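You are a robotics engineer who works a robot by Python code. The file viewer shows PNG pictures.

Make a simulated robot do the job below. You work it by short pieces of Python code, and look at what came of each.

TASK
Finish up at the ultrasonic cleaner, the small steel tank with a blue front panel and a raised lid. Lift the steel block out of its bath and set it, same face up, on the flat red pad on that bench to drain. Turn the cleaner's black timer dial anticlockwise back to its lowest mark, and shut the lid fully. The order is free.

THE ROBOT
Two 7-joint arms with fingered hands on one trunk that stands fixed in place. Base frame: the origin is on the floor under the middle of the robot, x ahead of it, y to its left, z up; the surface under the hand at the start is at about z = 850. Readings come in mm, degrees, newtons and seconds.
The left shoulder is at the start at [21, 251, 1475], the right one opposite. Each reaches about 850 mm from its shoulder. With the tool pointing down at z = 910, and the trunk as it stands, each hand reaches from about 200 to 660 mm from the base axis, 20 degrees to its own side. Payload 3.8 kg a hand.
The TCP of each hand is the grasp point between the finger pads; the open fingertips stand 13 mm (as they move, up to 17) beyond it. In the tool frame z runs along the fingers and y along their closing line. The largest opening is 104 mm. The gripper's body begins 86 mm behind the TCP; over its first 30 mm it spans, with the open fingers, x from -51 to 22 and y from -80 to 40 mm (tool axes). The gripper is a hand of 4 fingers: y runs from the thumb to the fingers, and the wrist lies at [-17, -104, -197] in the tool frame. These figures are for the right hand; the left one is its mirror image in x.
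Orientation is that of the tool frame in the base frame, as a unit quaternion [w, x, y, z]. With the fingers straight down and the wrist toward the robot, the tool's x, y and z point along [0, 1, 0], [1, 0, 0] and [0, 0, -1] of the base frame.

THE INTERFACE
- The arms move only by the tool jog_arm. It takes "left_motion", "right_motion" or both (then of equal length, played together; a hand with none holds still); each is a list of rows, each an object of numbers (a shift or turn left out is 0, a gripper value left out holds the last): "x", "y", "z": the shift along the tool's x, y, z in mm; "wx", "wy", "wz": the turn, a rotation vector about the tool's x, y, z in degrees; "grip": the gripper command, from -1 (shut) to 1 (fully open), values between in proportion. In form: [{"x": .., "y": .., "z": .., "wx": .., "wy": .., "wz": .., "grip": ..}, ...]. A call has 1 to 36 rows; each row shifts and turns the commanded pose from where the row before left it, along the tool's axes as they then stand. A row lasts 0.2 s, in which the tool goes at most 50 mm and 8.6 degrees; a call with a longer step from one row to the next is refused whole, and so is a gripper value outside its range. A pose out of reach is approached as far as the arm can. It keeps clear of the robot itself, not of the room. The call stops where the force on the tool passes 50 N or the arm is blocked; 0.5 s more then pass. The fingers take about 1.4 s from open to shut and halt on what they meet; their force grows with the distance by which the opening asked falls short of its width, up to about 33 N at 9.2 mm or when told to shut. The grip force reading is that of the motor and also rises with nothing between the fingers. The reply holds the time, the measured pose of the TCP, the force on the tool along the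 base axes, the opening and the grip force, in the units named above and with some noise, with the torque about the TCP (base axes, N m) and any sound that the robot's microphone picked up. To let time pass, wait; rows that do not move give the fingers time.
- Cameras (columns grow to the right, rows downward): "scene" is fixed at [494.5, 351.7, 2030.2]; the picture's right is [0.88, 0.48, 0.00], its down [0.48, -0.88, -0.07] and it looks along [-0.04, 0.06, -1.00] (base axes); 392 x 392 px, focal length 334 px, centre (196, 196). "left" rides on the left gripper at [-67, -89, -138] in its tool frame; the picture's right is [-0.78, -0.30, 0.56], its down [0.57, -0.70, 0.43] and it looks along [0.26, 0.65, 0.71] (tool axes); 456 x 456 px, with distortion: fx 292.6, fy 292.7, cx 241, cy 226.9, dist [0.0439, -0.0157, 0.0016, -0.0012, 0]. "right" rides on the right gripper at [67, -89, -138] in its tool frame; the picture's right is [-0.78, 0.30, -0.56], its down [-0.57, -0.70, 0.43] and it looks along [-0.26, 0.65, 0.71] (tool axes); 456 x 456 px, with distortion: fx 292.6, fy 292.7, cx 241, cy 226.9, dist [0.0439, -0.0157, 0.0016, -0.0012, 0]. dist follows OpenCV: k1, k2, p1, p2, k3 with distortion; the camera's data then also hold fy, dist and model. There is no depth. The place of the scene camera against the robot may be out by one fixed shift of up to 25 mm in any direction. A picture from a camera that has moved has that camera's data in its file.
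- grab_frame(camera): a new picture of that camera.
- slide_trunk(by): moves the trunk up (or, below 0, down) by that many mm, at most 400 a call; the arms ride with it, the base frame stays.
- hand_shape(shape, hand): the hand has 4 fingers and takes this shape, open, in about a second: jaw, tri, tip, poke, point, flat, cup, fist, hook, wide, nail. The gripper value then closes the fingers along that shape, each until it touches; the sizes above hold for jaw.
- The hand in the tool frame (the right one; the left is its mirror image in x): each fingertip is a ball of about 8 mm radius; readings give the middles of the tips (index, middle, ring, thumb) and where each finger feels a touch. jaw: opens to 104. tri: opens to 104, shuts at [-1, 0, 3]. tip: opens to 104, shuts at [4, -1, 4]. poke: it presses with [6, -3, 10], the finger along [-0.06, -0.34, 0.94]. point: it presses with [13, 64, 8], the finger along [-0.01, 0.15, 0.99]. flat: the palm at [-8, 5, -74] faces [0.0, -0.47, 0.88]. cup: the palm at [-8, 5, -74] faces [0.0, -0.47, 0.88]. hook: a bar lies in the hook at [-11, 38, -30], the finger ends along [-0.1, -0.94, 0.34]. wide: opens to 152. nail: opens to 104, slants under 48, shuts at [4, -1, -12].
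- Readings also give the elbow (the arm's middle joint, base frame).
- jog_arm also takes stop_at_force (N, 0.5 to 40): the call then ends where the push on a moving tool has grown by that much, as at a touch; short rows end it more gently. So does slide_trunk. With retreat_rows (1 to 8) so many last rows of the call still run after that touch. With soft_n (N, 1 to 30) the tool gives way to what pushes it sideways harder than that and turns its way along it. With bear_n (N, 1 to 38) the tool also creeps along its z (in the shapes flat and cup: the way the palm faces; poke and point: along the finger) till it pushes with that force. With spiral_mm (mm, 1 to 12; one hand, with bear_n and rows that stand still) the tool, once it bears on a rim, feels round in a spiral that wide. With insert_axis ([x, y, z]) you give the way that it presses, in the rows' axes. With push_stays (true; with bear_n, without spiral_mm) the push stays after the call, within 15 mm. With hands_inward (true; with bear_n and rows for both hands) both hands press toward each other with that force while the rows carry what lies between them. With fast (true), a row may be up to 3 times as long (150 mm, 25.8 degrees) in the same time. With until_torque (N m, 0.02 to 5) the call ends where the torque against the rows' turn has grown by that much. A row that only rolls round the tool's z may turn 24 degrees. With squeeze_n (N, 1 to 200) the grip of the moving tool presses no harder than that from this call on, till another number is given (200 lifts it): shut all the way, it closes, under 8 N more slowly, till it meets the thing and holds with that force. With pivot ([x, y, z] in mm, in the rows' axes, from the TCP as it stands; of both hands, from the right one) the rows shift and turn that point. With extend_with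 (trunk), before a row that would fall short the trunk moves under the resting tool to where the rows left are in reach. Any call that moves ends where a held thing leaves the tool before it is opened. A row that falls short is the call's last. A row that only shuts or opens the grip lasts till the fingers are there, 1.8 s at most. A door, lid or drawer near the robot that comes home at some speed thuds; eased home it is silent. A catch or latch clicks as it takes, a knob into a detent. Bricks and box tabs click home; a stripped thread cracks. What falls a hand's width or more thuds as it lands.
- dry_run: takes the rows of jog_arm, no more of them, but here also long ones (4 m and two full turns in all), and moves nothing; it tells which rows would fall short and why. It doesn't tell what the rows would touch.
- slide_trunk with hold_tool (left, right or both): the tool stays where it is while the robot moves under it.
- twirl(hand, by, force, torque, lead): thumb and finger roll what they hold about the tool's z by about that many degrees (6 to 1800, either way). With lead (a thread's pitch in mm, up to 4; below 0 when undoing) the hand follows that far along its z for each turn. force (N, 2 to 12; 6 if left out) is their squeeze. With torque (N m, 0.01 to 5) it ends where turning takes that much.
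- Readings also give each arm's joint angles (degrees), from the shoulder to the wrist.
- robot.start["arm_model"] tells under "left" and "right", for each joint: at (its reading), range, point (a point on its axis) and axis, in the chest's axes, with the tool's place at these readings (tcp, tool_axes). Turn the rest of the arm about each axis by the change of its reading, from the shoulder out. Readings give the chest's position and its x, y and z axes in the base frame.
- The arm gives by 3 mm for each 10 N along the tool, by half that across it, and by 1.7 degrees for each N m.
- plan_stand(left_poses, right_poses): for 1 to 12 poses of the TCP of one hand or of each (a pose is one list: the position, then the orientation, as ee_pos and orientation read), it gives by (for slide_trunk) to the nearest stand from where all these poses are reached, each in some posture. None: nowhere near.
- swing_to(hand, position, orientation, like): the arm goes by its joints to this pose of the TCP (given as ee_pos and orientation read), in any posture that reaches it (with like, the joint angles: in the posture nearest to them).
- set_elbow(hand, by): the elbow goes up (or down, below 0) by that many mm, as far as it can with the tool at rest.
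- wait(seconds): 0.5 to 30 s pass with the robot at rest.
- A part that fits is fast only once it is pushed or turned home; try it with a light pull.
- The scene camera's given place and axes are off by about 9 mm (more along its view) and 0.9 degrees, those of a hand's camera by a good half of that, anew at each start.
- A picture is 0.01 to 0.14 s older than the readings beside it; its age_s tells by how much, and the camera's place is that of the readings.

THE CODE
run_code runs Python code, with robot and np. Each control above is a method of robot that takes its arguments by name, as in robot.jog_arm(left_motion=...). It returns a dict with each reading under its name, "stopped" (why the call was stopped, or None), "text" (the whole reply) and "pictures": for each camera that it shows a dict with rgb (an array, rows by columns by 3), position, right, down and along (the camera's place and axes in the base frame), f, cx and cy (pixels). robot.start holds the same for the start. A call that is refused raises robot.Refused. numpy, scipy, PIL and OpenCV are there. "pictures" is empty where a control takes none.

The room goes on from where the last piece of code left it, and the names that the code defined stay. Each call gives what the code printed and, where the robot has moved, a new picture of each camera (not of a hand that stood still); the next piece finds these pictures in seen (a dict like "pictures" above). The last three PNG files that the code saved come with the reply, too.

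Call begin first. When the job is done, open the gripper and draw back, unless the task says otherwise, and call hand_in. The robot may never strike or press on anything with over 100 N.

Request:
begin()

```text
The code runs in /workdir/runs/start0.
t: 0.0
left_ee_pos: [351.2, 466.3, 1417.2]
left_orientation: [-0.001, 0.707, 0.707, 0.0]
left_ft_force: [-0.2, 0.1, 0.3]
left_moment: [-0.02, -0.03, -0.01]
left_width: 103.4
left_grip_force: 0.1
left_shape: jaw
left_fingertips: [[-12.3, 58.5, 2.8], [11.3, 59.7, 3.5], [34.8, 60.6, -0.5], [0.3, -59.8, 2.5]]
left_joint angles: [-8.6, 77.2, 47.9, 123.0, 83.3, -95.9, 23.2]
left_elbow: [32.2, 571.0, 1423.9]
right_ee_pos: [426.2, 71.4, 1374.1]
right_orientation: [0.001, 0.707, 0.707, -0.001]
right_ft_force: [-0.6, -0.7, -0.4]
right_moment: [-0.03, 0.03, 0.02]
right_width: 103.6
right_grip_force: 0.1
right_shape: jaw
right_fingertips: [[12.0, 59.6, 2.8], [-11.5, 60.0, 3.4], [-35.2, 59.6, -0.4], [-0.2, -59.9, 1.4]]
right_joint angles: [103.3, 4.3, -85.2, 102.3, -112.9, 97.6, -84.5]
right_elbow: [335.6, -248.9, 1551.2]
trunk travel left (down, up): [-625.0, 131.0]
chest position: [4.3, 1.8, 1474.4]
chest axes: [[1.0, -0.0002, -0.0059], [0.0002, 1.0, -0.0017], [0.0059, 0.0017, 1.0]]
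at 0 s; pictures: scene, right, left
```

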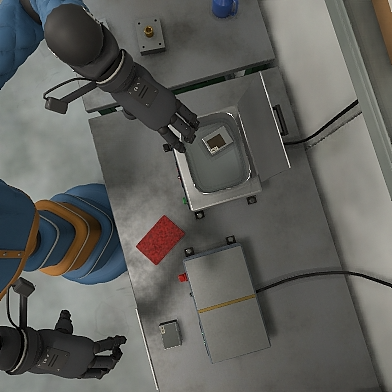

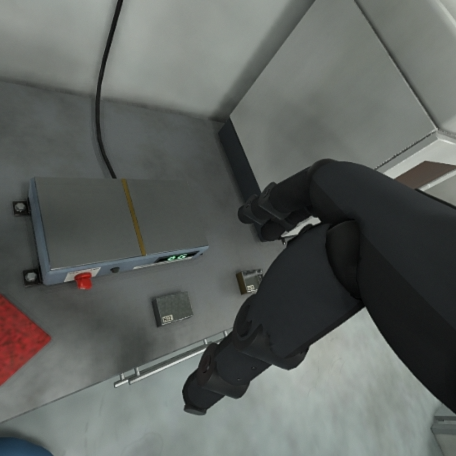

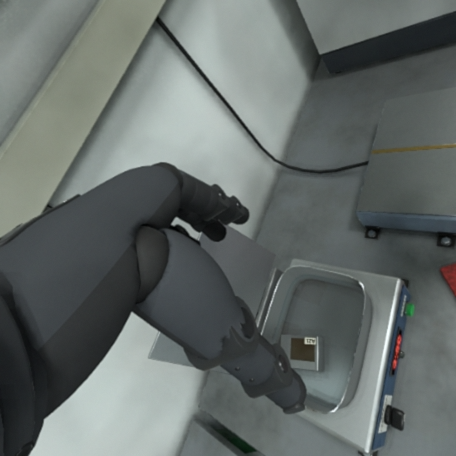

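```python
import numpy as np, cv2
from PIL import Image
np.set_printoptions(precision=3, suppress=True, linewidth=150)
print(robot.start.keys())
for k,v in robot.start['pictures'].items():
    print(k,{a:(b if a!='rgb' else b.shape) for a,b in v.items()})
print(robot.start['arm_model'])
def save(p,name,s=3,crop=None):
    im=p['rgb'] if isinstance(p,dict) else p
    if crop: im=im[crop[1]:crop[3],crop[0]:crop[2]]
    im=cv2.resize(im,None,fx=s,fy=s,interpolation=cv2.INTER_CUBIC)
    Image.fromarray(im).save(name)
P=robot.start['pictures']
save(P['scene'],'a.png',3)
save(P['left'],'b.png',4,(220,230,456,456))
save(P['scene'],'c.png',6,(140,60,310,230))
```

```text
dict_keys(['stopped', 'text', 't', 'left_ee_pos', 'left_orientation', 'left_ft_force', 'left_moment', 'left_width', 'left_grip_force', 'left_shape', 'left_fingertips', 'left_joint angles', 'left_elbow', 'right_ee_pos', 'right_orientation', 'right_ft_force', 'right_moment', 'right_width', 'right_grip_force', 'right_shape', 'right_fingertips', 'right_joint angles', 'right_elbow', 'trunk travel left (down, up)', 'chest position', 'chest axes', 'pictures', 'arm_model'])
scene {'position': array([ 494.5,  351.7, 2030.2]), 'right': array([0.878, 0.478, 0.   ]), 'down': array([ 0.476, -0.876, -0.074]), 'along': array([-0.035,  0.065, -0.997]), 'f': 334.1, 'cx': 196.0, 'cy': 196.0, 'age_s': 0.112, 'rgb': (392, 392, 3)}
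right {'position': array([ 339. ,  138.5, 1511.3]), 'right': array([ 0.297, -0.775,  0.557]), 'down': array([-0.701, -0.573, -0.424]), 'along': array([ 0.648, -0.265, -0.714]), 'f': 292.6, 'cx': 241.0, 'cy': 226.9, 'fy': 292.7, 'dist': array([ 0.044, -0.016,  0.002, -0.001,  0.   ]), 'model': 'radial', 'age_s': 0.029, 'rgb': (456, 456, 3)}
left {'position': array([ 262.9,  398.9, 1556.7]), 'right': array([-0.297, -0.776, -0.556]), 'down': array([-0.702,  0.572, -0.424]), 'along': array([ 0.647,  0.265, -0.715]), 'f': 292.6, 'cx': 241.0, 'cy': 226.9, 'fy': 292.7, 'dist': array([ 0.044, -0.016,  0.002, -0.001,  0.   ]), 'model': 'radial', 'age_s': 0.047, 'rgb': (456, 456, 3)}
{'left': {'at': [-8.64, 77.24, 47.94, 122.97, 83.25, -95.89, 23.22], 'range': [[-66.0, 170.0], [-23.0, 147.0], [-147.0, 147.0], [2.0, 144.0], [-164.0, 164.0], [-115.0, 115.0], [-172.0, 172.0]], 'point': [[16.8, 179.1, 1.1], [16.8, 248.1, 1.3], [13.6, 342.5, -19.7], [29.0, 567.5, -50.3], [103.8, 556.7, 14.8], [238.0, 476.9, 143.4], [271.5, 477.0, 99.7]], 'axis': [[0.0, -1.0, -0.0017], [0.989, 0.0003, -0.148], [0.0327, -0.9757, 0.2167], [0.6376, -0.1466, -0.7563], [-0.6635, 0.3944, -0.6358], [-0.3138, -0.9181, -0.242], [-0.6075, -0.0017, 0.7943]], 'slides': [False, False, False, False, False, False, False], 'tcp': [343.9, 460.6, -52.4], 'tool_axes': [[0.0008, 1.0, 0.0027], [1.0, -0.0008, 0.0071], [0.0071, 0.0027, -1.0]]}, 'right': {'at': [103.33, 4.33, -85.16, 102.3, -112.87, 97.56, -84.54], 'range': [[-66.0, 170.0], [-23.0, 147.0], [-147.0, 147.0], [2.0, 144.0], [-164.0, 164.0], [-115.0, 115.0], [-172.0, 172.0]], 'point': [[16.8, -184.2, 0.5], [16.8, -253.2, 0.4], [110.6, -260.6, 22.8], [331.0, -248.3, 78.1], [344.7, -150.3, 90.2], [313.5, 49.4, 100.2], [346.9, 49.5, 56.5]], 'axis': [[0.0, -1.0, -0.0017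], [0.2326, 0.0017, -0.9726], [0.9698, -0.076, 0.2318], [-0.238, -0.0858, 0.9675], [-0.1542, 0.9868, 0.0496], [-0.7911, -0.0933, -0.6046], [0.6071, 0.0016, -0.7946]], 'slides': [False, False, False, False, False, False, False], 'tcp': [419.2, 66.6, -95.6], 'tool_axes': [[0.0006, 1.0, 0.0024], [1.0, -0.0006, 0.0066], [0.0066, 0.0024, -1.0]]}}
at 0 s; pictures: a.png, b.png, c.png
```

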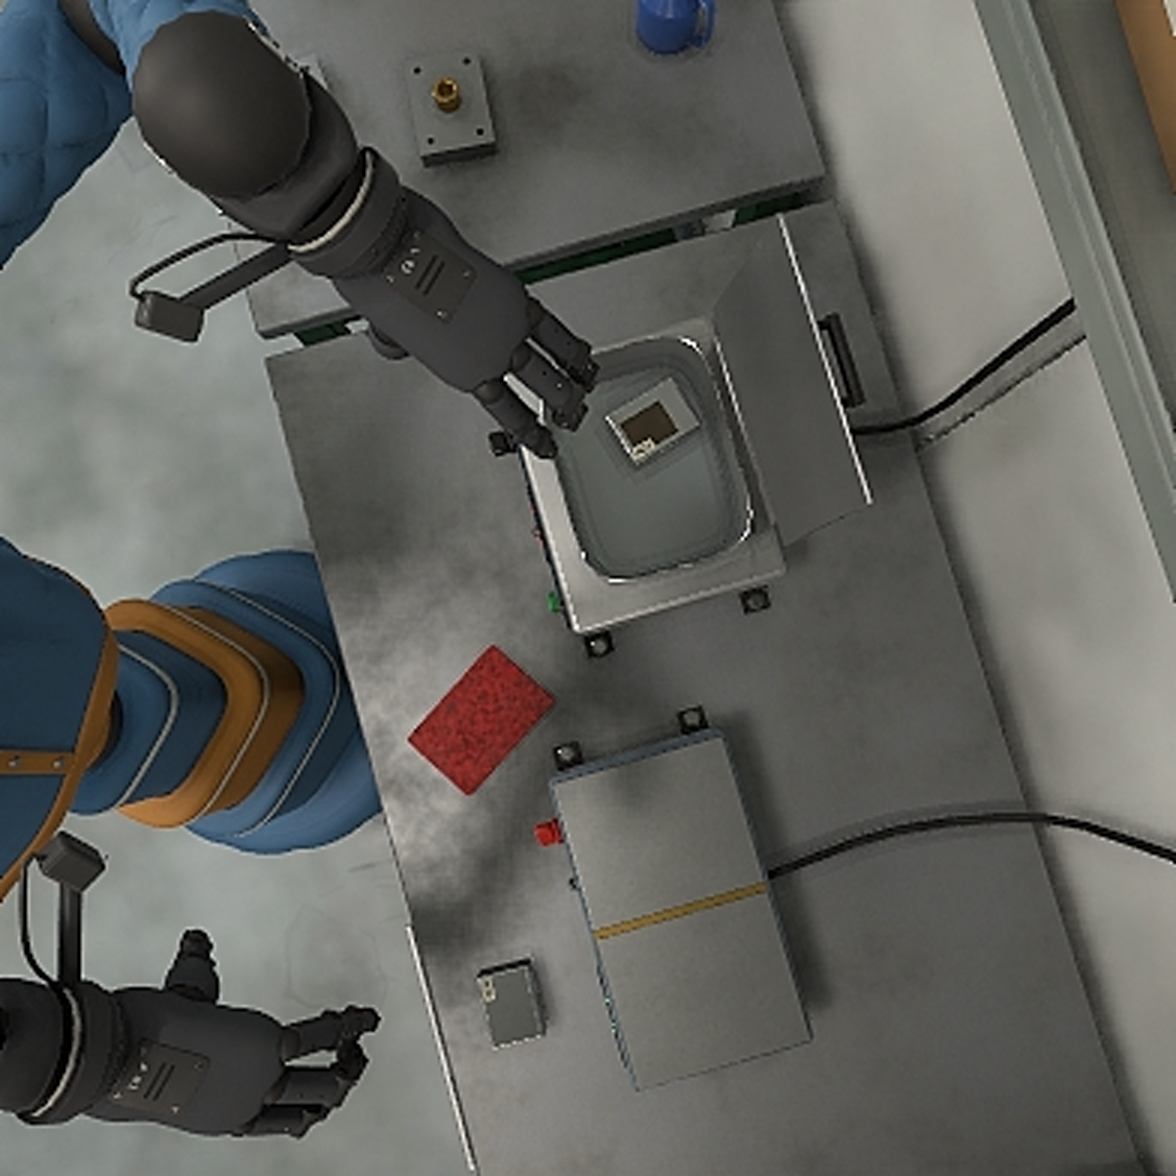

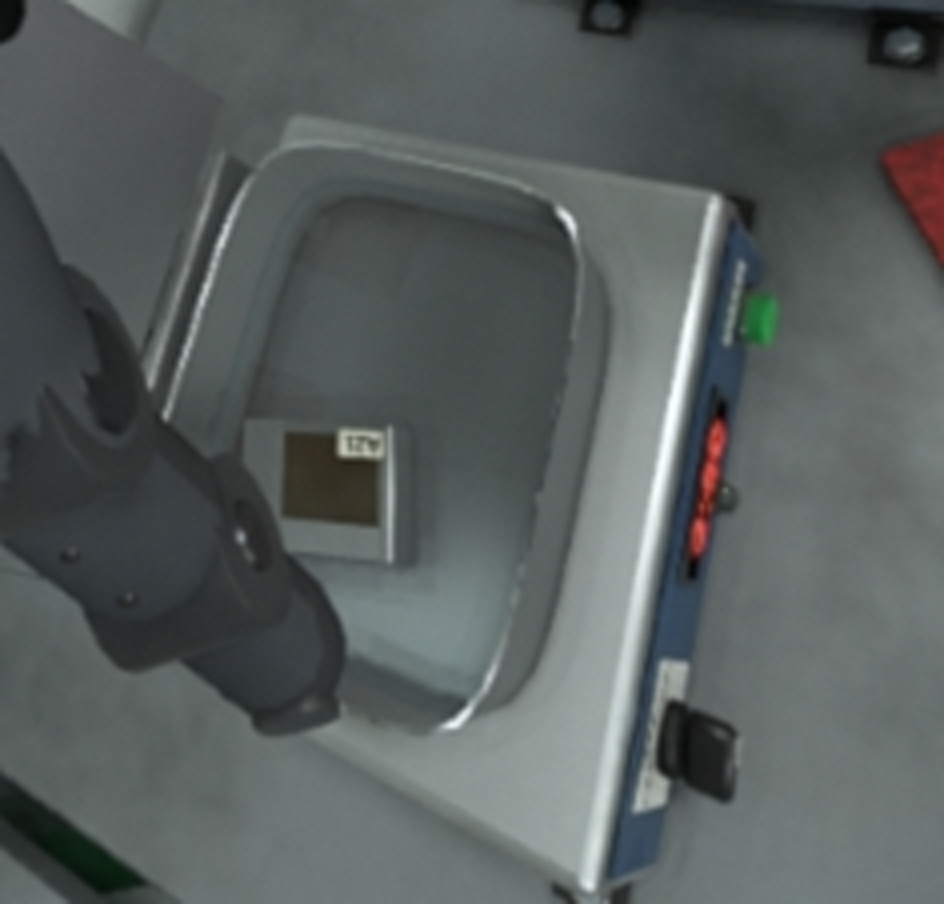

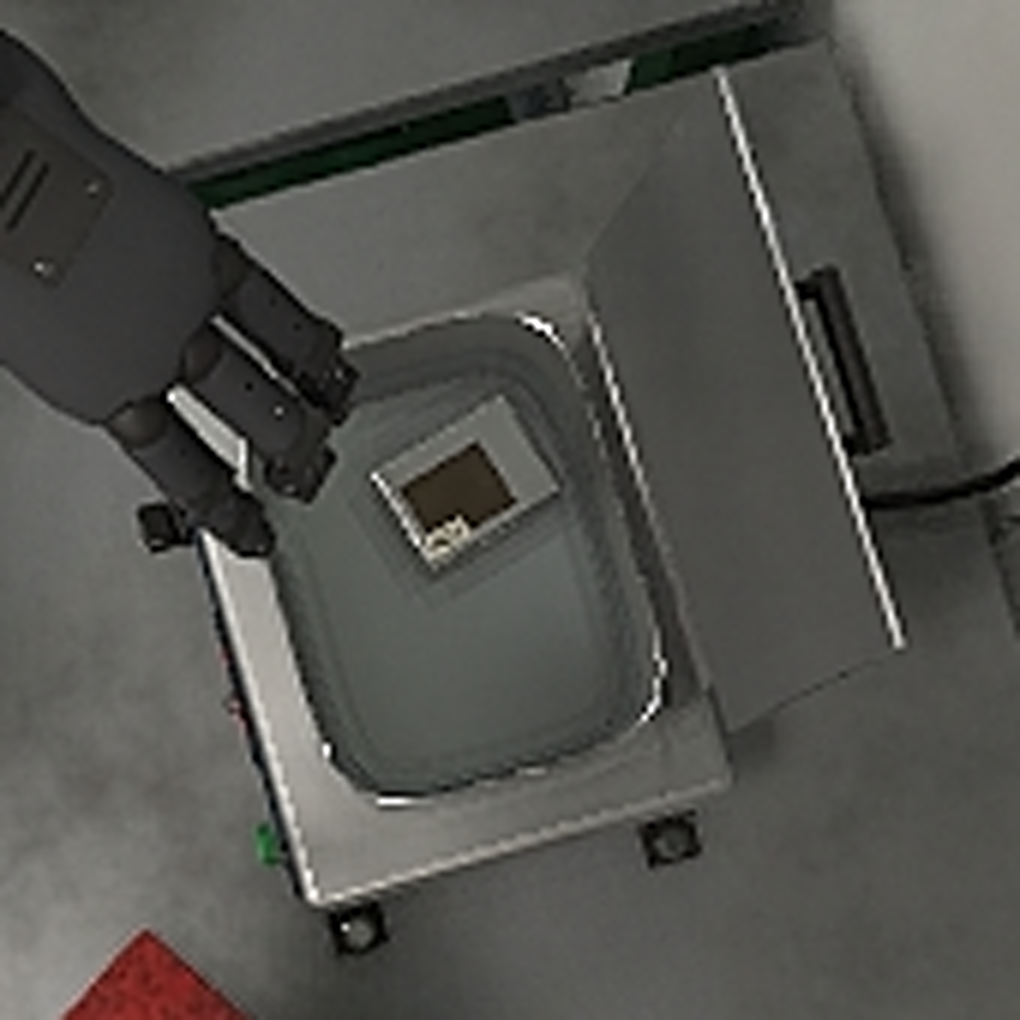

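```python
from scipy.spatial.transform import Rotation as Rot
def ray(p,u,v):
    if 'dist' in p:
        K=np.array([[p['f'],0,p['cx']],[0,p.get('fy',p['f']),p['cy']],[0,0,1]])
        x,y=cv2.undistortPoints(np.array([[[u,v]]],float),K,np.array(p['dist'],float))[0,0]
    else:
        x=(u-p['cx'])/p['f']; y=(v-p['cy'])/p['f']
    d=np.array(p['right'])*x+np.array(p['down'])*y+np.array(p['along'])
    return np.array(p['position'],float), d/np.linalg.norm(d)
def proj(p,X):
    X=np.atleast_2d(np.array(X,float))-p['position']
    c=np.stack([X@p['right'],X@p['down'],X@p['along']],1)
    K=np.array([[p['f'],0,p['cx']],[0,p.get('fy',p['f']),p['cy']],[0,0,1]])
    d=np.array(p['dist'],float) if 'dist' in p else np.zeros(5)
    return cv2.projectPoints(c,np.zeros(3),np.zeros(3),K,d)[0][:,0]
def onz(p,u,v,z):
    o,d=ray(p,u,v); return o+d*(z-o[2])/d[2]
def tri(*obs):
    A=np.zeros((3,3));b=np.zeros(3);rs=[]
    for p,u,v in obs:
        o,d=ray(p,u,v);M=np.eye(3)-np.outer(d,d);A+=M;b+=M@o;rs.append((o,M))
    X=np.linalg.solve(A,b)
    return X,np.array([np.linalg.norm(M@(X-o)) for o,M in rs])
S0,L0,R0=P['scene'],P['left'],P['right']
def sc(u,v): return (S0,140+u/6-0.42,60+v/6-0.42)
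def sa(u,v): return (S0,u/3-0.33,v/3-0.33)
def lb(u,v): return (L0,220+u/4-0.375,230+v/4-0.375)
print('front right corner',tri(sc(312,905),lb(718,195)))
print('back right corner',tri(sc(732,785),lb(292,117)))
print('green',tri(sc(265,843),lb(762,320)))
print('dial',tri(sc(160,528),lb(712,757)))
print('block label corner',tri(sc(432,565),lb(390,425)))
print('block other corner',tri(sc(372,475),lb(390,562)))
print('block far corner',tri(sc(560,487),lb(245,420)))
print('pad corner',tri(sa(553,701),lb(882,155)))
print('bolt',tri(sa(567,754),lb(905,45)), tri(sa(567,754),(R0,30,276),lb(905,45)))
print('bolt2',tri(sa(692,717),lb(607,15)), tri(sa(692,717),(R0,20,208),lb(607,15)))
for uv in [(553,701),(493,645),(408,739),(470,796)]: print('pad',onz(*sa(*uv),855))
for uv in [(267,360),(475,1170),(833,200),(1135,1160)]: print('bench',onz(*sa(*uv),850))
print('lid top right',tri(sc(903,645),(L0,207,225)))
print('lid top left',tri(sc(720,70),(L0,149,357)))
```

```text
front right corner (array([466.046, 372.281, 956.901]), array([1.526, 1.526]))
back right corner (array([636.441, 538.827, 938.138]), array([2.669, 2.669]))
green (array([424.503, 390.599, 902.317]), array([2.35, 2.35]))
dial (array([284.745, 519.513, 893.125]), array([4.026, 4.026]))
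block label corner (array([437.645, 557.098, 986.979]), array([3.436, 3.436]))
block other corner (array([386.991, 585.177, 985.975]), array([2.855, 2.855]))
block far corner (array([477.444, 628.713, 976.997]), array([3.54, 3.54]))
pad corner (array([478.421, 291.879, 854.039]), array([0.957, 0.957]))
bolt (array([522.188, 245.705, 851.076]), array([0.901, 0.901])) (array([522.34 , 245.12 , 848.248]), array([1.197, 0.824, 1.   ]))
bolt2 (array([630.651, 352.096, 845.163]), array([1.884, 1.884])) (array([631.975, 351.39 , 837.118]), array([2.578, 2.354, 2.741]))
pad [478.729 292.839 855.   ]
pad [385.706 316.475 855.   ]
pad [351.705 173.729 855.   ]
pad [446.821 150.942 855.   ]
bench [-18.624 485.751 850.   ]
bench [ 654.624 -212.848  850.   ]
bench [486.876 986.493 850.   ]
bench [1306.252  153.962  850.   ]
lid top right (array([ 635.727,  585.007, 1205.356]), array([4.35, 4.35]))
lid top left (array([ 458.866,  749.448, 1223.656]), array([4.192, 4.192]))
at 0 s; pictures: none, as the robot has not moved
```

```python
import time
ST=dict(robot.start)
def upd(r):
    for k,v in r.items():
        if k!='pictures': ST[k]=v
    return r
def q2R(q): return Rot.from_quat([q[1],q[2],q[3],q[0]]).as_matrix()
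def R2q(R):
    x,y,z,w=Rot.from_matrix(R).as_quat(); return [float(w),float(x),float(y),float(z)]
def pose(h): return np.array(ST[h+'_ee_pos'],float), q2R(ST[h+'_orientation'])
def nrm(v): v=np.array(v,float); return v/np.linalg.norm(v)
def Ryz(y,z):
    z=nrm(z); y=np.array(y,float); y=nrm(y-z*(y@z)); return np.stack([np.cross(y,z),y,z],1)
def rows_between(p0,R0,p1,R1,step=40,ang=7,n=None,grip=None):
    p1=np.array(p1,float)
    rv=Rot.from_matrix(R0.T@R1).as_rotvec()
    if n is None: n=int(max(1,np.ceil(np.linalg.norm(p1-p0)/step),np.ceil(np.degrees(np.linalg.norm(rv))/ang)))
    rows=[];R=R0.copy();dR=Rot.from_rotvec(rv/n).as_matrix()
    for i in range(n):
        d=R.T@((p1-p0)/n);w=np.degrees(rv/n)
        row=dict(x=float(d[0]),y=float(d[1]),z=float(d[2]),wx=float(w[0]),wy=float(w[1]),wz=float(w[2]))
        if grip is not None: row['grip']=float(grip)
        rows.append(row);R=R@dR
    return rows
def show(h,r=None):
    p,R=pose(h)
    print(h,'t',ST['t'],'pos',p,'y',R[:,1],'z',R[:,2],'F',ST[h+'_ft_force'],'M',ST[h+'_moment'],'w',ST[h+'_width'],'gf',ST[h+'_grip_force'],'stop',ST['stopped'])
    print('   q',ST[h+'_joint angles'],'elbow',ST[h+'_elbow'])
def jog(h,rows,**kw):
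    r=upd(robot.jog_arm(**{h+'_motion':rows},**kw)); return r
def go(h,p1,R1=None,step=40,ang=7,grip=None,n=None,verbose=True,**kw):
    p0,R0=pose(h)
    if R1 is None: R1=R0
    rows=rows_between(p0,R0,p1,R1,step,ang,n,grip)
    for i in range(0,len(rows),36):
        r=jog(h,rows[i:i+36],**kw)
        if r['stopped']: break
    if verbose: show(h)
    return r
def dry(h,*poses):
    p0,R0=pose(h);rows=[]
    for p1,R1 in poses:
        rows+=rows_between(p0,R0,p1,R1,step=100,ang=20);p0,R0=np.array(p1,float),R1
    r=robot.dry_run(**{h+'_motion':rows}); print(r['text']); return r
def grab(c):
    r=robot.grab_frame(camera=c); return r['pictures'][c]
def Rz(a): return Rot.from_euler('z',a,degrees=True).as_matrix()
def az(a): return np.array([np.cos(np.radians(a)),np.sin(np.radians(a)),0])
DOWN=np.array([0,0,-1.])
Rv=Ryz(az(35),DOWN)
dry('left',([330,480,1250],Rv))
```

```text
every row is in reach
left fingertips at the last pose, as now bent (base frame): [[384.0, 502.0, 1248.0], [372.0, 521.0, 1247.0], [358.0, 541.0, 1251.0], [280.0, 443.0, 1250.0]]
at 0 s; pictures: scene
```

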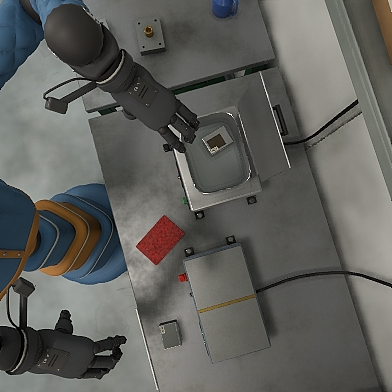

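```python
CAM={}
for h in ['left','right']:
    p,R=pose(h);c=P[h]
    CAM[h]=dict(pos=R.T@(c['position']-p),ax=R.T@np.stack([c['right'],c['down'],c['along']],1))
def camat(h,p,R):
    c=dict(P[h]);A=R@CAM[h]['ax'];c.update(position=np.array(p)+R@CAM[h]['pos'],right=A[:,0],down=A[:,1],along=A[:,2]);return c
pts=[[450,590,980],[285,520,893],[466,372,957],[636,585,1205],[459,749,1220]]
for pp,a in [([330,480,1250],35),([260,520,1200],50),([280,560,1200],50),([250,500,1150],60)]:
    print(pp,a,proj(camat('left',pp,Ryz(az(a),DOWN)),pts).round().tolist())
r=go('left',[260,520,1200],Ryz(az(50),DOWN))
```

```text
[330, 480, 1250] 35 [[293.0, 257.0], [347.0, 385.0], [462.0, 252.0], [242.0, 62.0], [113.0, 190.0]]
[260, 520, 1200] 50 [[344.0, 191.0], [374.0, 334.0], [573.0, 208.0], [344.0, -90.0], [160.0, 70.0]]
[280, 560, 1200] 50 [[369.0, 207.0], [403.0, 364.0], [635.0, 234.0], [380.0, -99.0], [171.0, 78.0]]
[250, 500, 1150] 60 [[351.0, 157.0], [357.0, 313.0], [612.0, 199.0], [389.0, -208.0], [155.0, -9.0]]
left t 2.7 pos [ 257.9  519.  1202.2] y [ 0.645  0.765 -0.001] z [-0.002  0.001 -1.   ] F [0.0, 0.1, -0.6] M [0.02, 0.01, 0.0] w 103.7 gf 0.0 stop None
   q [-31.4, 38.0, 44.0, 141.5, 28.3, -98.7, 48.0] elbow [-89.9, 466.4, 1256.7]
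at 3 s; pictures: scene, left
```

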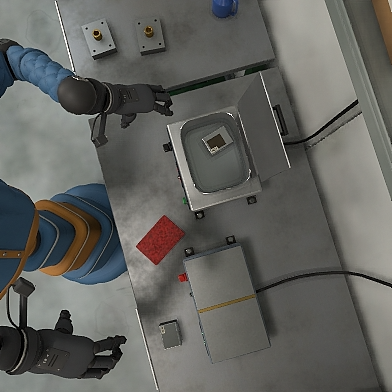

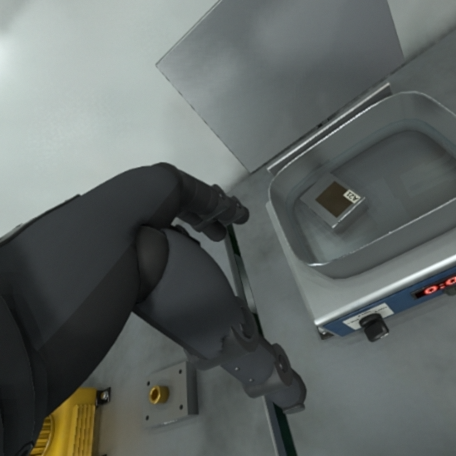

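```python
L1=seen['left'];S1=seen['scene']
save(L1,'a.png',4,(230,70,456,360))
save(S1,'b.png',6,(140,60,310,230))
print(L1['position'],L1['along'])
```

```text
[ 253.3  407.7 1339.7] [ 0.214  0.667 -0.713]
at 3 s; pictures: a.png, b.png
```

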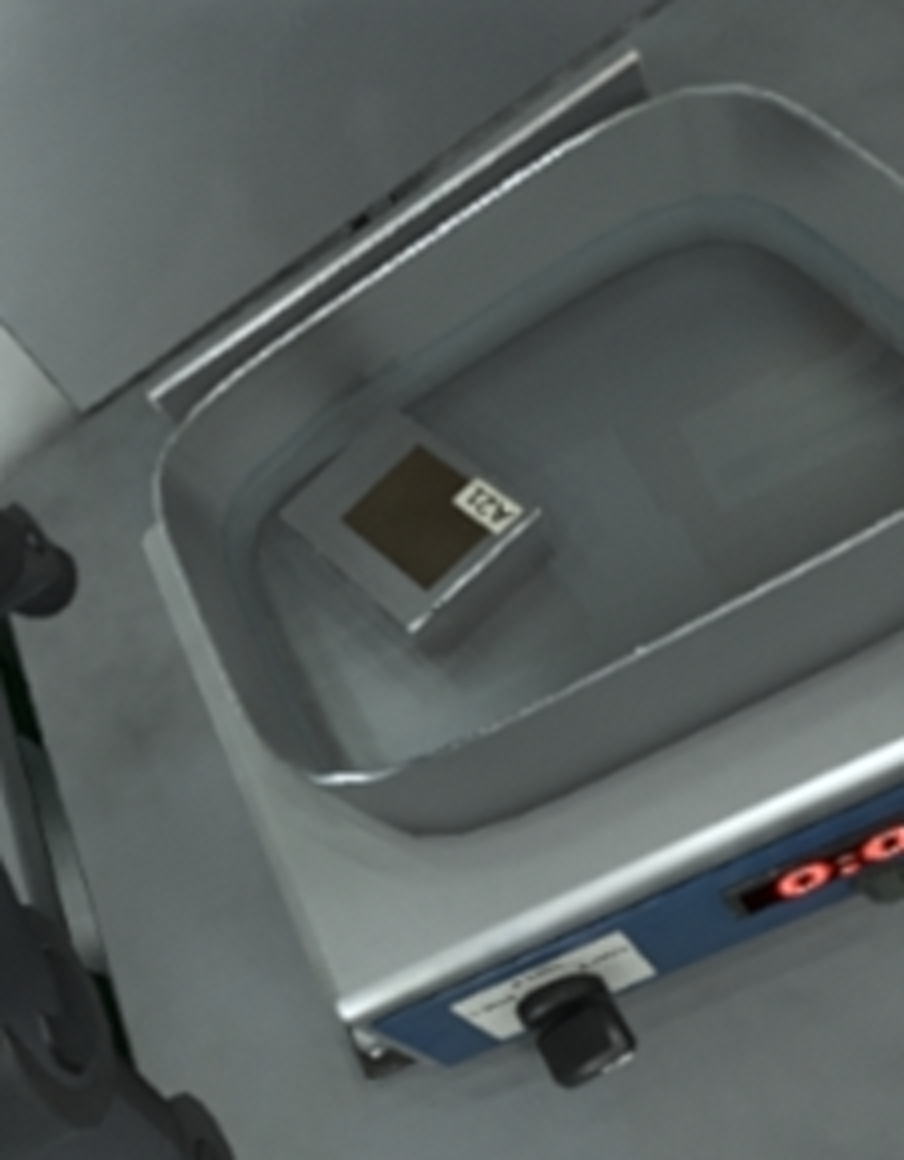

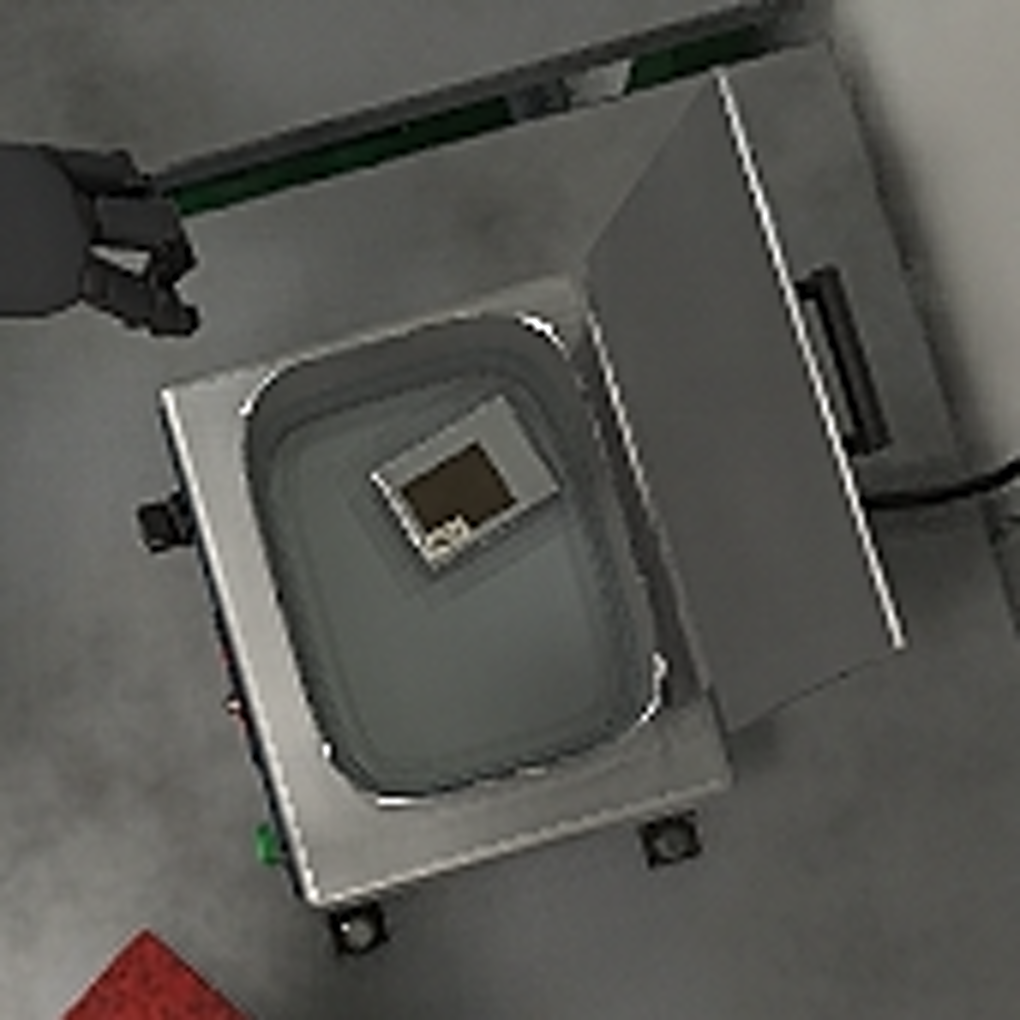

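```python
def snap(h):
    c=grab(h); c['tool']=pose(h); return c
L1['tool']=pose('left')
L0['tool']=(np.array(robot.start['left_ee_pos']),q2R(robot.start['left_orientation']))
pts=[[450,590,980],[285,520,893],[466,372,957],[636,585,1205],[459,749,1220]]
cands=[([330,540,1120],35),([400,470,1130],85),([330,620,1130],-10)]
for pp,a in cands:
    print(pp,a,proj(camat('left',pp,Ryz(az(a),DOWN)),pts).round().tolist())
dry('left',*[(pp,Ryz(az(a),DOWN)) for pp,a in cands[:1]])
r=go('left',cands[0][0],Ryz(az(35),DOWN))
L2=snap('left');save(L2,'a.png',4,(230,70,456,360))
```

```text
[330, 540, 1120] 35 [[292.0, 219.0], [369.0, 393.0], [552.0, 192.0], [215.0, -93.0], [25.0, 108.0]]
[400, 470, 1130] 85 [[305.0, 219.0], [261.0, 357.0], [488.0, 408.0], [422.0, -204.0], [127.0, -5.0]]
[330, 620, 1130] -10 [[284.0, 233.0], [462.0, 322.0], [420.0, 109.0], [105.0, 43.0], [-33.0, 240.0]]
every row is in reach
left fingertips at the last pose, as now bent (base frame): [[386.0, 563.0, 1116.0], [374.0, 582.0, 1115.0], [360.0, 602.0, 1119.0], [282.0, 504.0, 1118.0]]
left t 3.7 pos [ 331.5  539.  1118.2] y [ 0.817  0.577 -0.001] z [ 0.001 -0.003 -1.   ] F [-0.5, -0.4, 0.0] M [0.01, 0.05, 0.0] w 103.7 gf 0.0 stop None
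   q [-26.3, 41.7, 29.6, 121.1, 28.1, -75.3, 36.8] elbow [-58.2, 476.5, 1259.3]
at 4 s; pictures: scene, left, a.png
```

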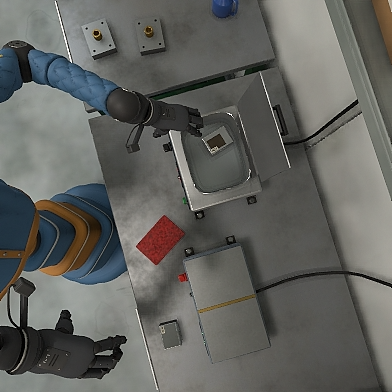

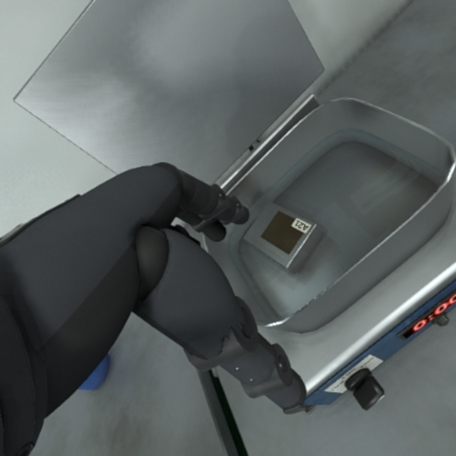

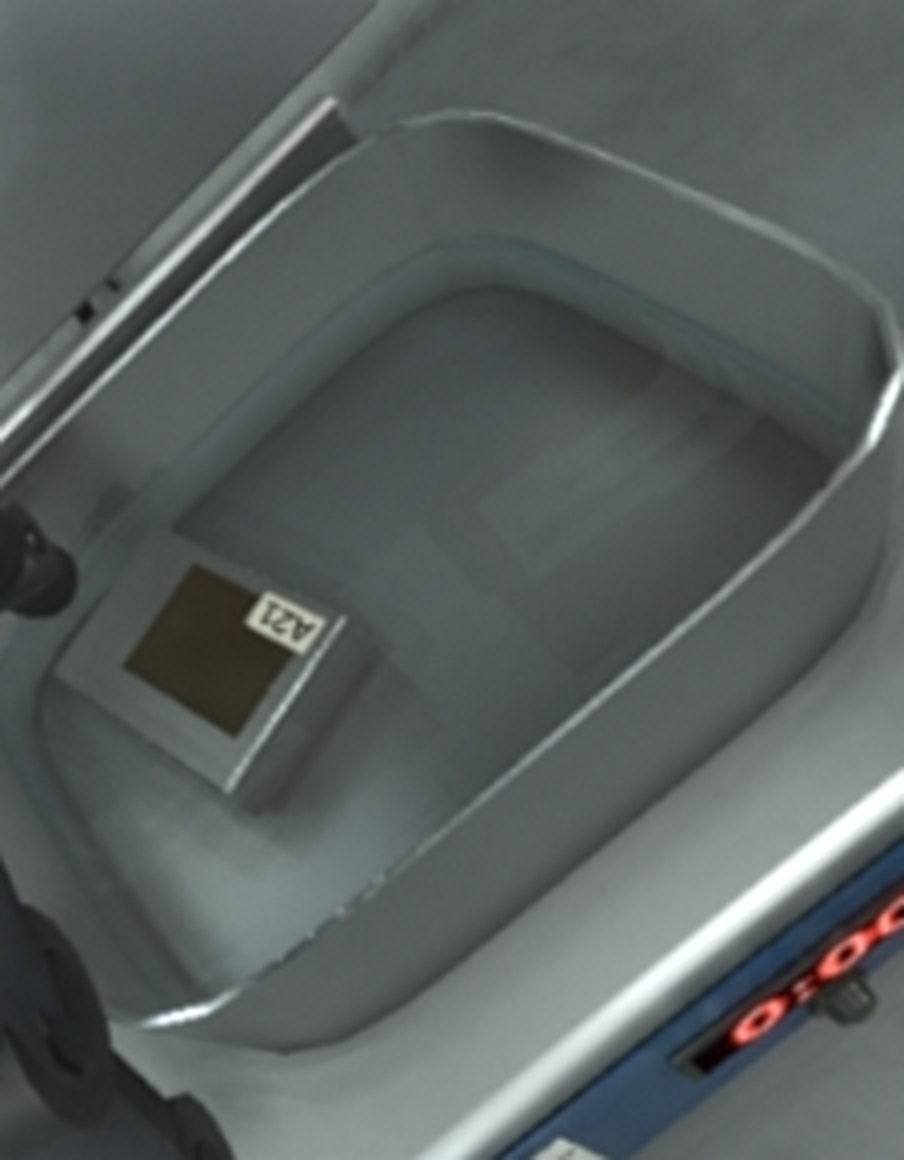

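```python
dry('left',([400,470,1130],Ryz(az(85),DOWN)))
r=go('left',[400,470,1130],Ryz(az(85),DOWN))
L3=snap('left');save(L3,'a.png',4,(230,70,456,360))
```

```text
every row is in reach
left fingertips at the last pose, as now bent (base frame): [[417.0, 527.0, 1128.0], [394.0, 530.0, 1127.0], [370.0, 532.0, 1131.0], [394.0, 410.0, 1130.0]]
left t 6.0 pos [ 398.9  469.2 1130.4] y [0.09  0.996 0.004] z [ 0.006  0.004 -1.   ] F [0.4, 0.0, 0.1] M [-0.01, 0.04, 0.01] w 103.7 gf 0.1 stop None
   q [11.3, 18.2, 7.8, 112.6, -21.5, -114.1, 64.0] elbow [108.1, 354.2, 1180.6]
at 6 s; pictures: scene, left, a.png
```

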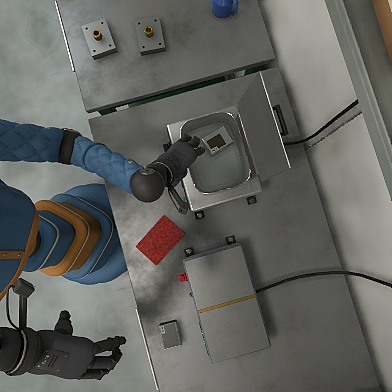

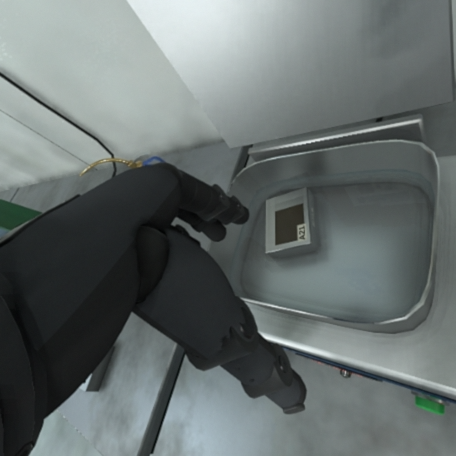

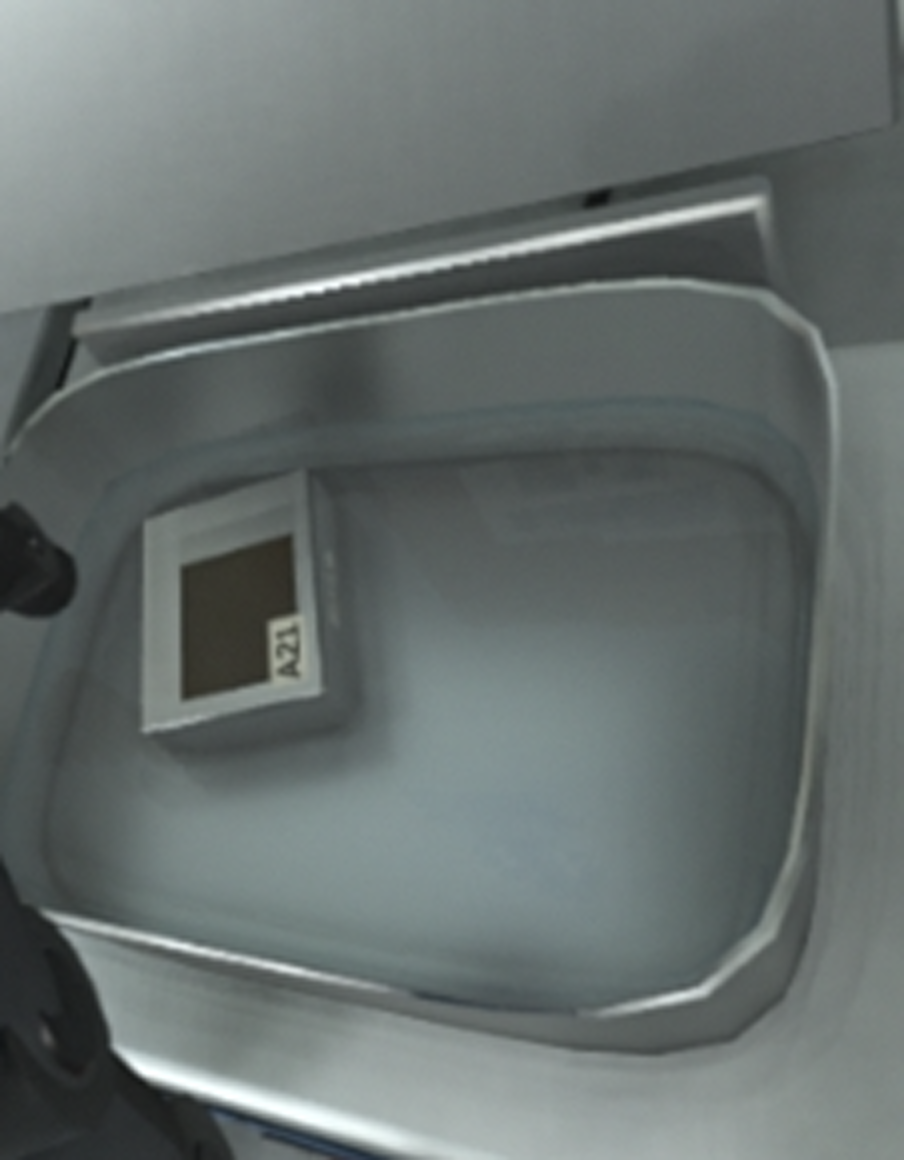

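```python
def cr(p,u,v,o=(230,70),s=4): return (p,o[0]+(u+.5)/s-.5,o[1]+(v+.5)/s-.5)
OBS={
'A':[cr(L1,541,512),cr(L2,346,618),cr(L3,322,694),lb(392,424)],
'B':[cr(L1,412,632),cr(L2,227,793),cr(L3,143,732),lb(391,563)],
'C':[cr(L1,280,512),cr(L2,55,668),cr(L3,144,521)],
'D':[cr(L1,400,405),cr(L2,165,527),cr(L3,304,470),lb(245,420)],
'a1':[cr(L1,421,443),cr(L2,195,562),cr(L3,293,534),lb(285,431)],
'a2':[cr(L1,343,517),cr(L2,122,667),cr(L3,181,566),lb(281,519)],
'a3':[cr(L1,427,591),cr(L2,236,739),cr(L3,183,700),lb(378,526)],
'hR':[cr(L1,636,53),cr(L2,331,100),cr(L3,762,201),lb(226,155)],
'hL':[cr(L1,152,398),cr(L3,76,333)],
'lidTL':[(L1,156,65),(L2,14,100),(L0,149,357)],
'lidBL':[cr(L1,80,412),(L3,229,148)],
'lidBR':[(L1,404,58),(L2,324,70),cr(L3,893,124),lb(222,100)],
}
for k,o in OBS.items(): print(k,*tri(*o))
```

```text
A [437.861 554.241 986.447] [1.029 0.998 1.783 1.596]
B [387.848 582.97  985.348] [0.167 1.212 1.89  0.879]
C [426.305 649.141 987.715] [0.778 1.956 1.459]
D [475.159 619.972 986.99 ] [1.284 3.082 3.025 1.41 ]
a1 [459.987 604.269 987.478] [0.4   1.236 1.844 0.849]
a2 [426.653 623.968 986.472] [0.596 1.254 1.953 1.25 ]
a3 [403.364 582.087 986.126] [0.777 1.166 2.316 1.755]
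hR [ 584.1    557.975 1031.736] [0.951 1.161 1.867 1.615]
hL [ 448.8    698.174 1028.31 ] [0.451 0.451]
lidTL [ 458.044  742.393 1226.877] [1.454 0.626 0.928]
lidBL [ 432.81   717.92  1041.496] [0.435 0.435]
lidBR [ 603.947  542.733 1044.927] [3.276 3.507 0.954 1.108]
at 6 s; pictures: none, as the robot has not moved
```

```python
from scipy.optimize import least_squares
def corr(p,c):
    q=dict(p);A=np.stack([p['right'],p['down'],p['along']],1)
    q['position']=p['position']+A@c[:3];A2=A@Rot.from_rotvec(np.radians(c[3:6])).as_matrix()
    q['right'],q['down'],q['along']=A2.T;return q
def fit(OBS):
    keys=list(OBS)
    X0=np.array([tri(*OBS[k])[0] for k in keys])
    def res(x):
        c=x[:6];X=x[6:].reshape(-1,3);r=[]
        for k,Xi in zip(keys,X):
            for p,u,v in OBS[k]: r+=list((proj(corr(p,c),Xi)[0]-[u,v])/0.7)
        return np.r_[r,c[:3]/3.5,c[3:]/0.4]
    s=least_squares(res,np.r_[np.zeros(6),X0.ravel()],loss='soft_l1')
    return s.x[:6],dict(zip(keys,s.x[6:].reshape(-1,3))),s.fun
cL,X,f=fit(OBS);print(cL,np.std(f));
for k in X: print(k,X[k])
# cleaner frame
e=X['hR']-X['hL'];print('hinge az',np.degrees(np.arctan2(e[1],e[0])));e=X['lidBR']-X['lidBL'];print(np.degrees(np.arctan2(e[1],e[0])),np.linalg.norm(e))
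for z in [1015,1025,1035]:
    print(z)
    for p,l in [(L3,[(60,917),(400,990),(590,1015),(770,935),(812,700),(833,380),(670,282),(400,315),(110,370)]),(L2,[(150,1025),(400,870),(800,515),(900,375),(700,197),(460,112),(200,275)]),(L1,[(330,780),(640,650),(900,515),(720,88),(450,232),(160,480),(230,700)])]:
        print([onz(corr(p,cL),*cr(p,u,v)[1:],z)[:2].round().tolist() for u,v in l])
```

```text
[-2.96   2.941  0.294 -0.172  0.166 -0.05 ] 0.8465692666278747
A [434.634 556.545 983.019]
B [384.18  584.841 982.646]
C [422.357 650.192 985.776]
D [471.76  622.141 984.407]
a1 [456.949 606.859 983.977]
a2 [423.323 626.408 983.252]
a3 [399.921 584.534 982.776]
hR [ 584.443  561.802 1026.558]
hL [ 444.814  699.582 1025.66 ]
lidTL [ 455.47   746.545 1224.941]
lidBL [ 428.667  719.275 1039.009]
lidBR [ 603.601  546.392 1039.205]
hinge az -44.618023673209414
-44.66227419487167 245.94799155641036
1015
[[347.0, 531.0], [412.0, 466.0], [440.0, 442.0], [475.0, 437.0], [511.0, 467.0], [564.0, 521.0], [564.0, 569.0], [518.0, 619.0], [446.0, 686.0]]
[[319.0, 578.0], [358.0, 524.0], [435.0, 451.0], [464.0, 434.0], [523.0, 468.0], [576.0, 527.0], [541.0, 604.0]]
[[320.0, 577.0], [379.0, 505.0], [427.0, 457.0], [577.0, 536.0], [526.0, 610.0], [415.0, 688.0], [337.0, 621.0]]
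1025
[[351.0, 525.0], [413.0, 463.0], [441.0, 440.0], [474.0, 435.0], [509.0, 464.0], [560.0, 515.0], [560.0, 561.0], [516.0, 610.0], [446.0, 674.0]]
[[318.0, 572.0], [355.0, 520.0], [429.0, 450.0], [457.0, 434.0], [514.0, 467.0], [564.0, 523.0], [531.0, 597.0]]
[[318.0, 572.0], [375.0, 502.0], [421.0, 456.0], [567.0, 532.0], [517.0, 604.0], [410.0, 680.0], [334.0, 614.0]]
1035
[[356.0, 519.0], [415.0, 459.0], [441.0, 437.0], [473.0, 432.0], [507.0, 460.0], [556.0, 509.0], [555.0, 554.0], [513.0, 600.0], [446.0, 662.0]]
[[317.0, 566.0], [353.0, 517.0], [423.0, 450.0], [450.0, 434.0], [504.0, 465.0], [553.0, 520.0], [521.0, 590.0]]
[[315.0, 567.0], [371.0, 499.0], [416.0, 454.0], [557.0, 529.0], [509.0, 597.0], [405.0, 671.0], [331.0, 608.0]]
at 6 s; pictures: none, as the robot has not moved
```

```python
N=az(45.35);LF=az(135.35);UP=-DOWN
def C(a,b,z): return a*N+b*LF+z*UP
def ab(p): return np.array([p@N,p@LF,p[2]])
def overlay(p,pts,name,crop=None,s=4,lines=None):
    im=p['rgb'];o=(0,0)
    if crop: im=im[crop[1]:crop[3],crop[0]:crop[2]];o=crop[:2]
    im=cv2.resize(im,None,fx=s,fy=s,interpolation=cv2.INTER_CUBIC).copy()
    for u,v in proj(p,pts):
        cv2.circle(im,(int((u-o[0]+.5)*s),int((v-o[1]+.5)*s)),2,(255,0,0),-1)
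    Image.fromarray(im).save(name)
pts=[X[k]-[0,0,d] for k in 'ABCD' for d in (0,10,20,30)]
overlay(corr(L3,cL),pts,'a.png',(250,175,340,275),10)
overlay(corr(L2,cL),pts,'b.png',(235,190,335,290),10)
for k in X: print(k,ab(X[k]))
print('red button',tri(sa(547,833),(R0,84,281)), 'machine corner',tri(sa(552,781),(R0,49,270)))
print('pad corner',tri(sa(470,796),(R0,51,338)))
Bc=np.mean([X[k] for k in 'ABCD'],0);print(Bc)
Rg=Ryz(az(-30),DOWN)
dry('left',(Bc+[0,0,130],Rg),(Bc+[0,0,-5],Rg),(Bc+[0,0,100],Rg),([416,233,1085],Rg),([416,233,880],Rg))
```

```text
A [701.383  81.921 983.019]
B [686.055 137.7   982.646]
C [759.377 156.468 985.776]
D [774.14  101.608 984.407]
a1 [752.859 101.406 983.977]
a2 [743.135 139.066 983.252]
a3 [696.899 126.286 982.776]
hR [ 810.405  -20.96  1026.558]
hL [ 810.296  175.202 1025.66 ]
lidTL [ 851.194  200.625 1224.941]
lidBL [ 812.958  200.529 1039.009]
lidBR [ 812.905  -45.419 1039.205]
red button (array([544.271, 162.486, 896.417]), array([1.106, 1.106])) machine corner (array([521.6  , 218.337, 925.524]), array([1.916, 1.916]))
pad corner (array([447.213, 147.634, 841.847]), array([1.401, 1.401]))
[428.233 603.43  983.962]
every row is in reach
left fingertips at the last pose, as now bent (base frame): [[461.0, 193.0, 878.0], [473.0, 212.0, 877.0], [485.0, 233.0, 881.0], [364.0, 263.0, 880.0]]
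at 6 s; pictures: scene, a.png, b.png
```

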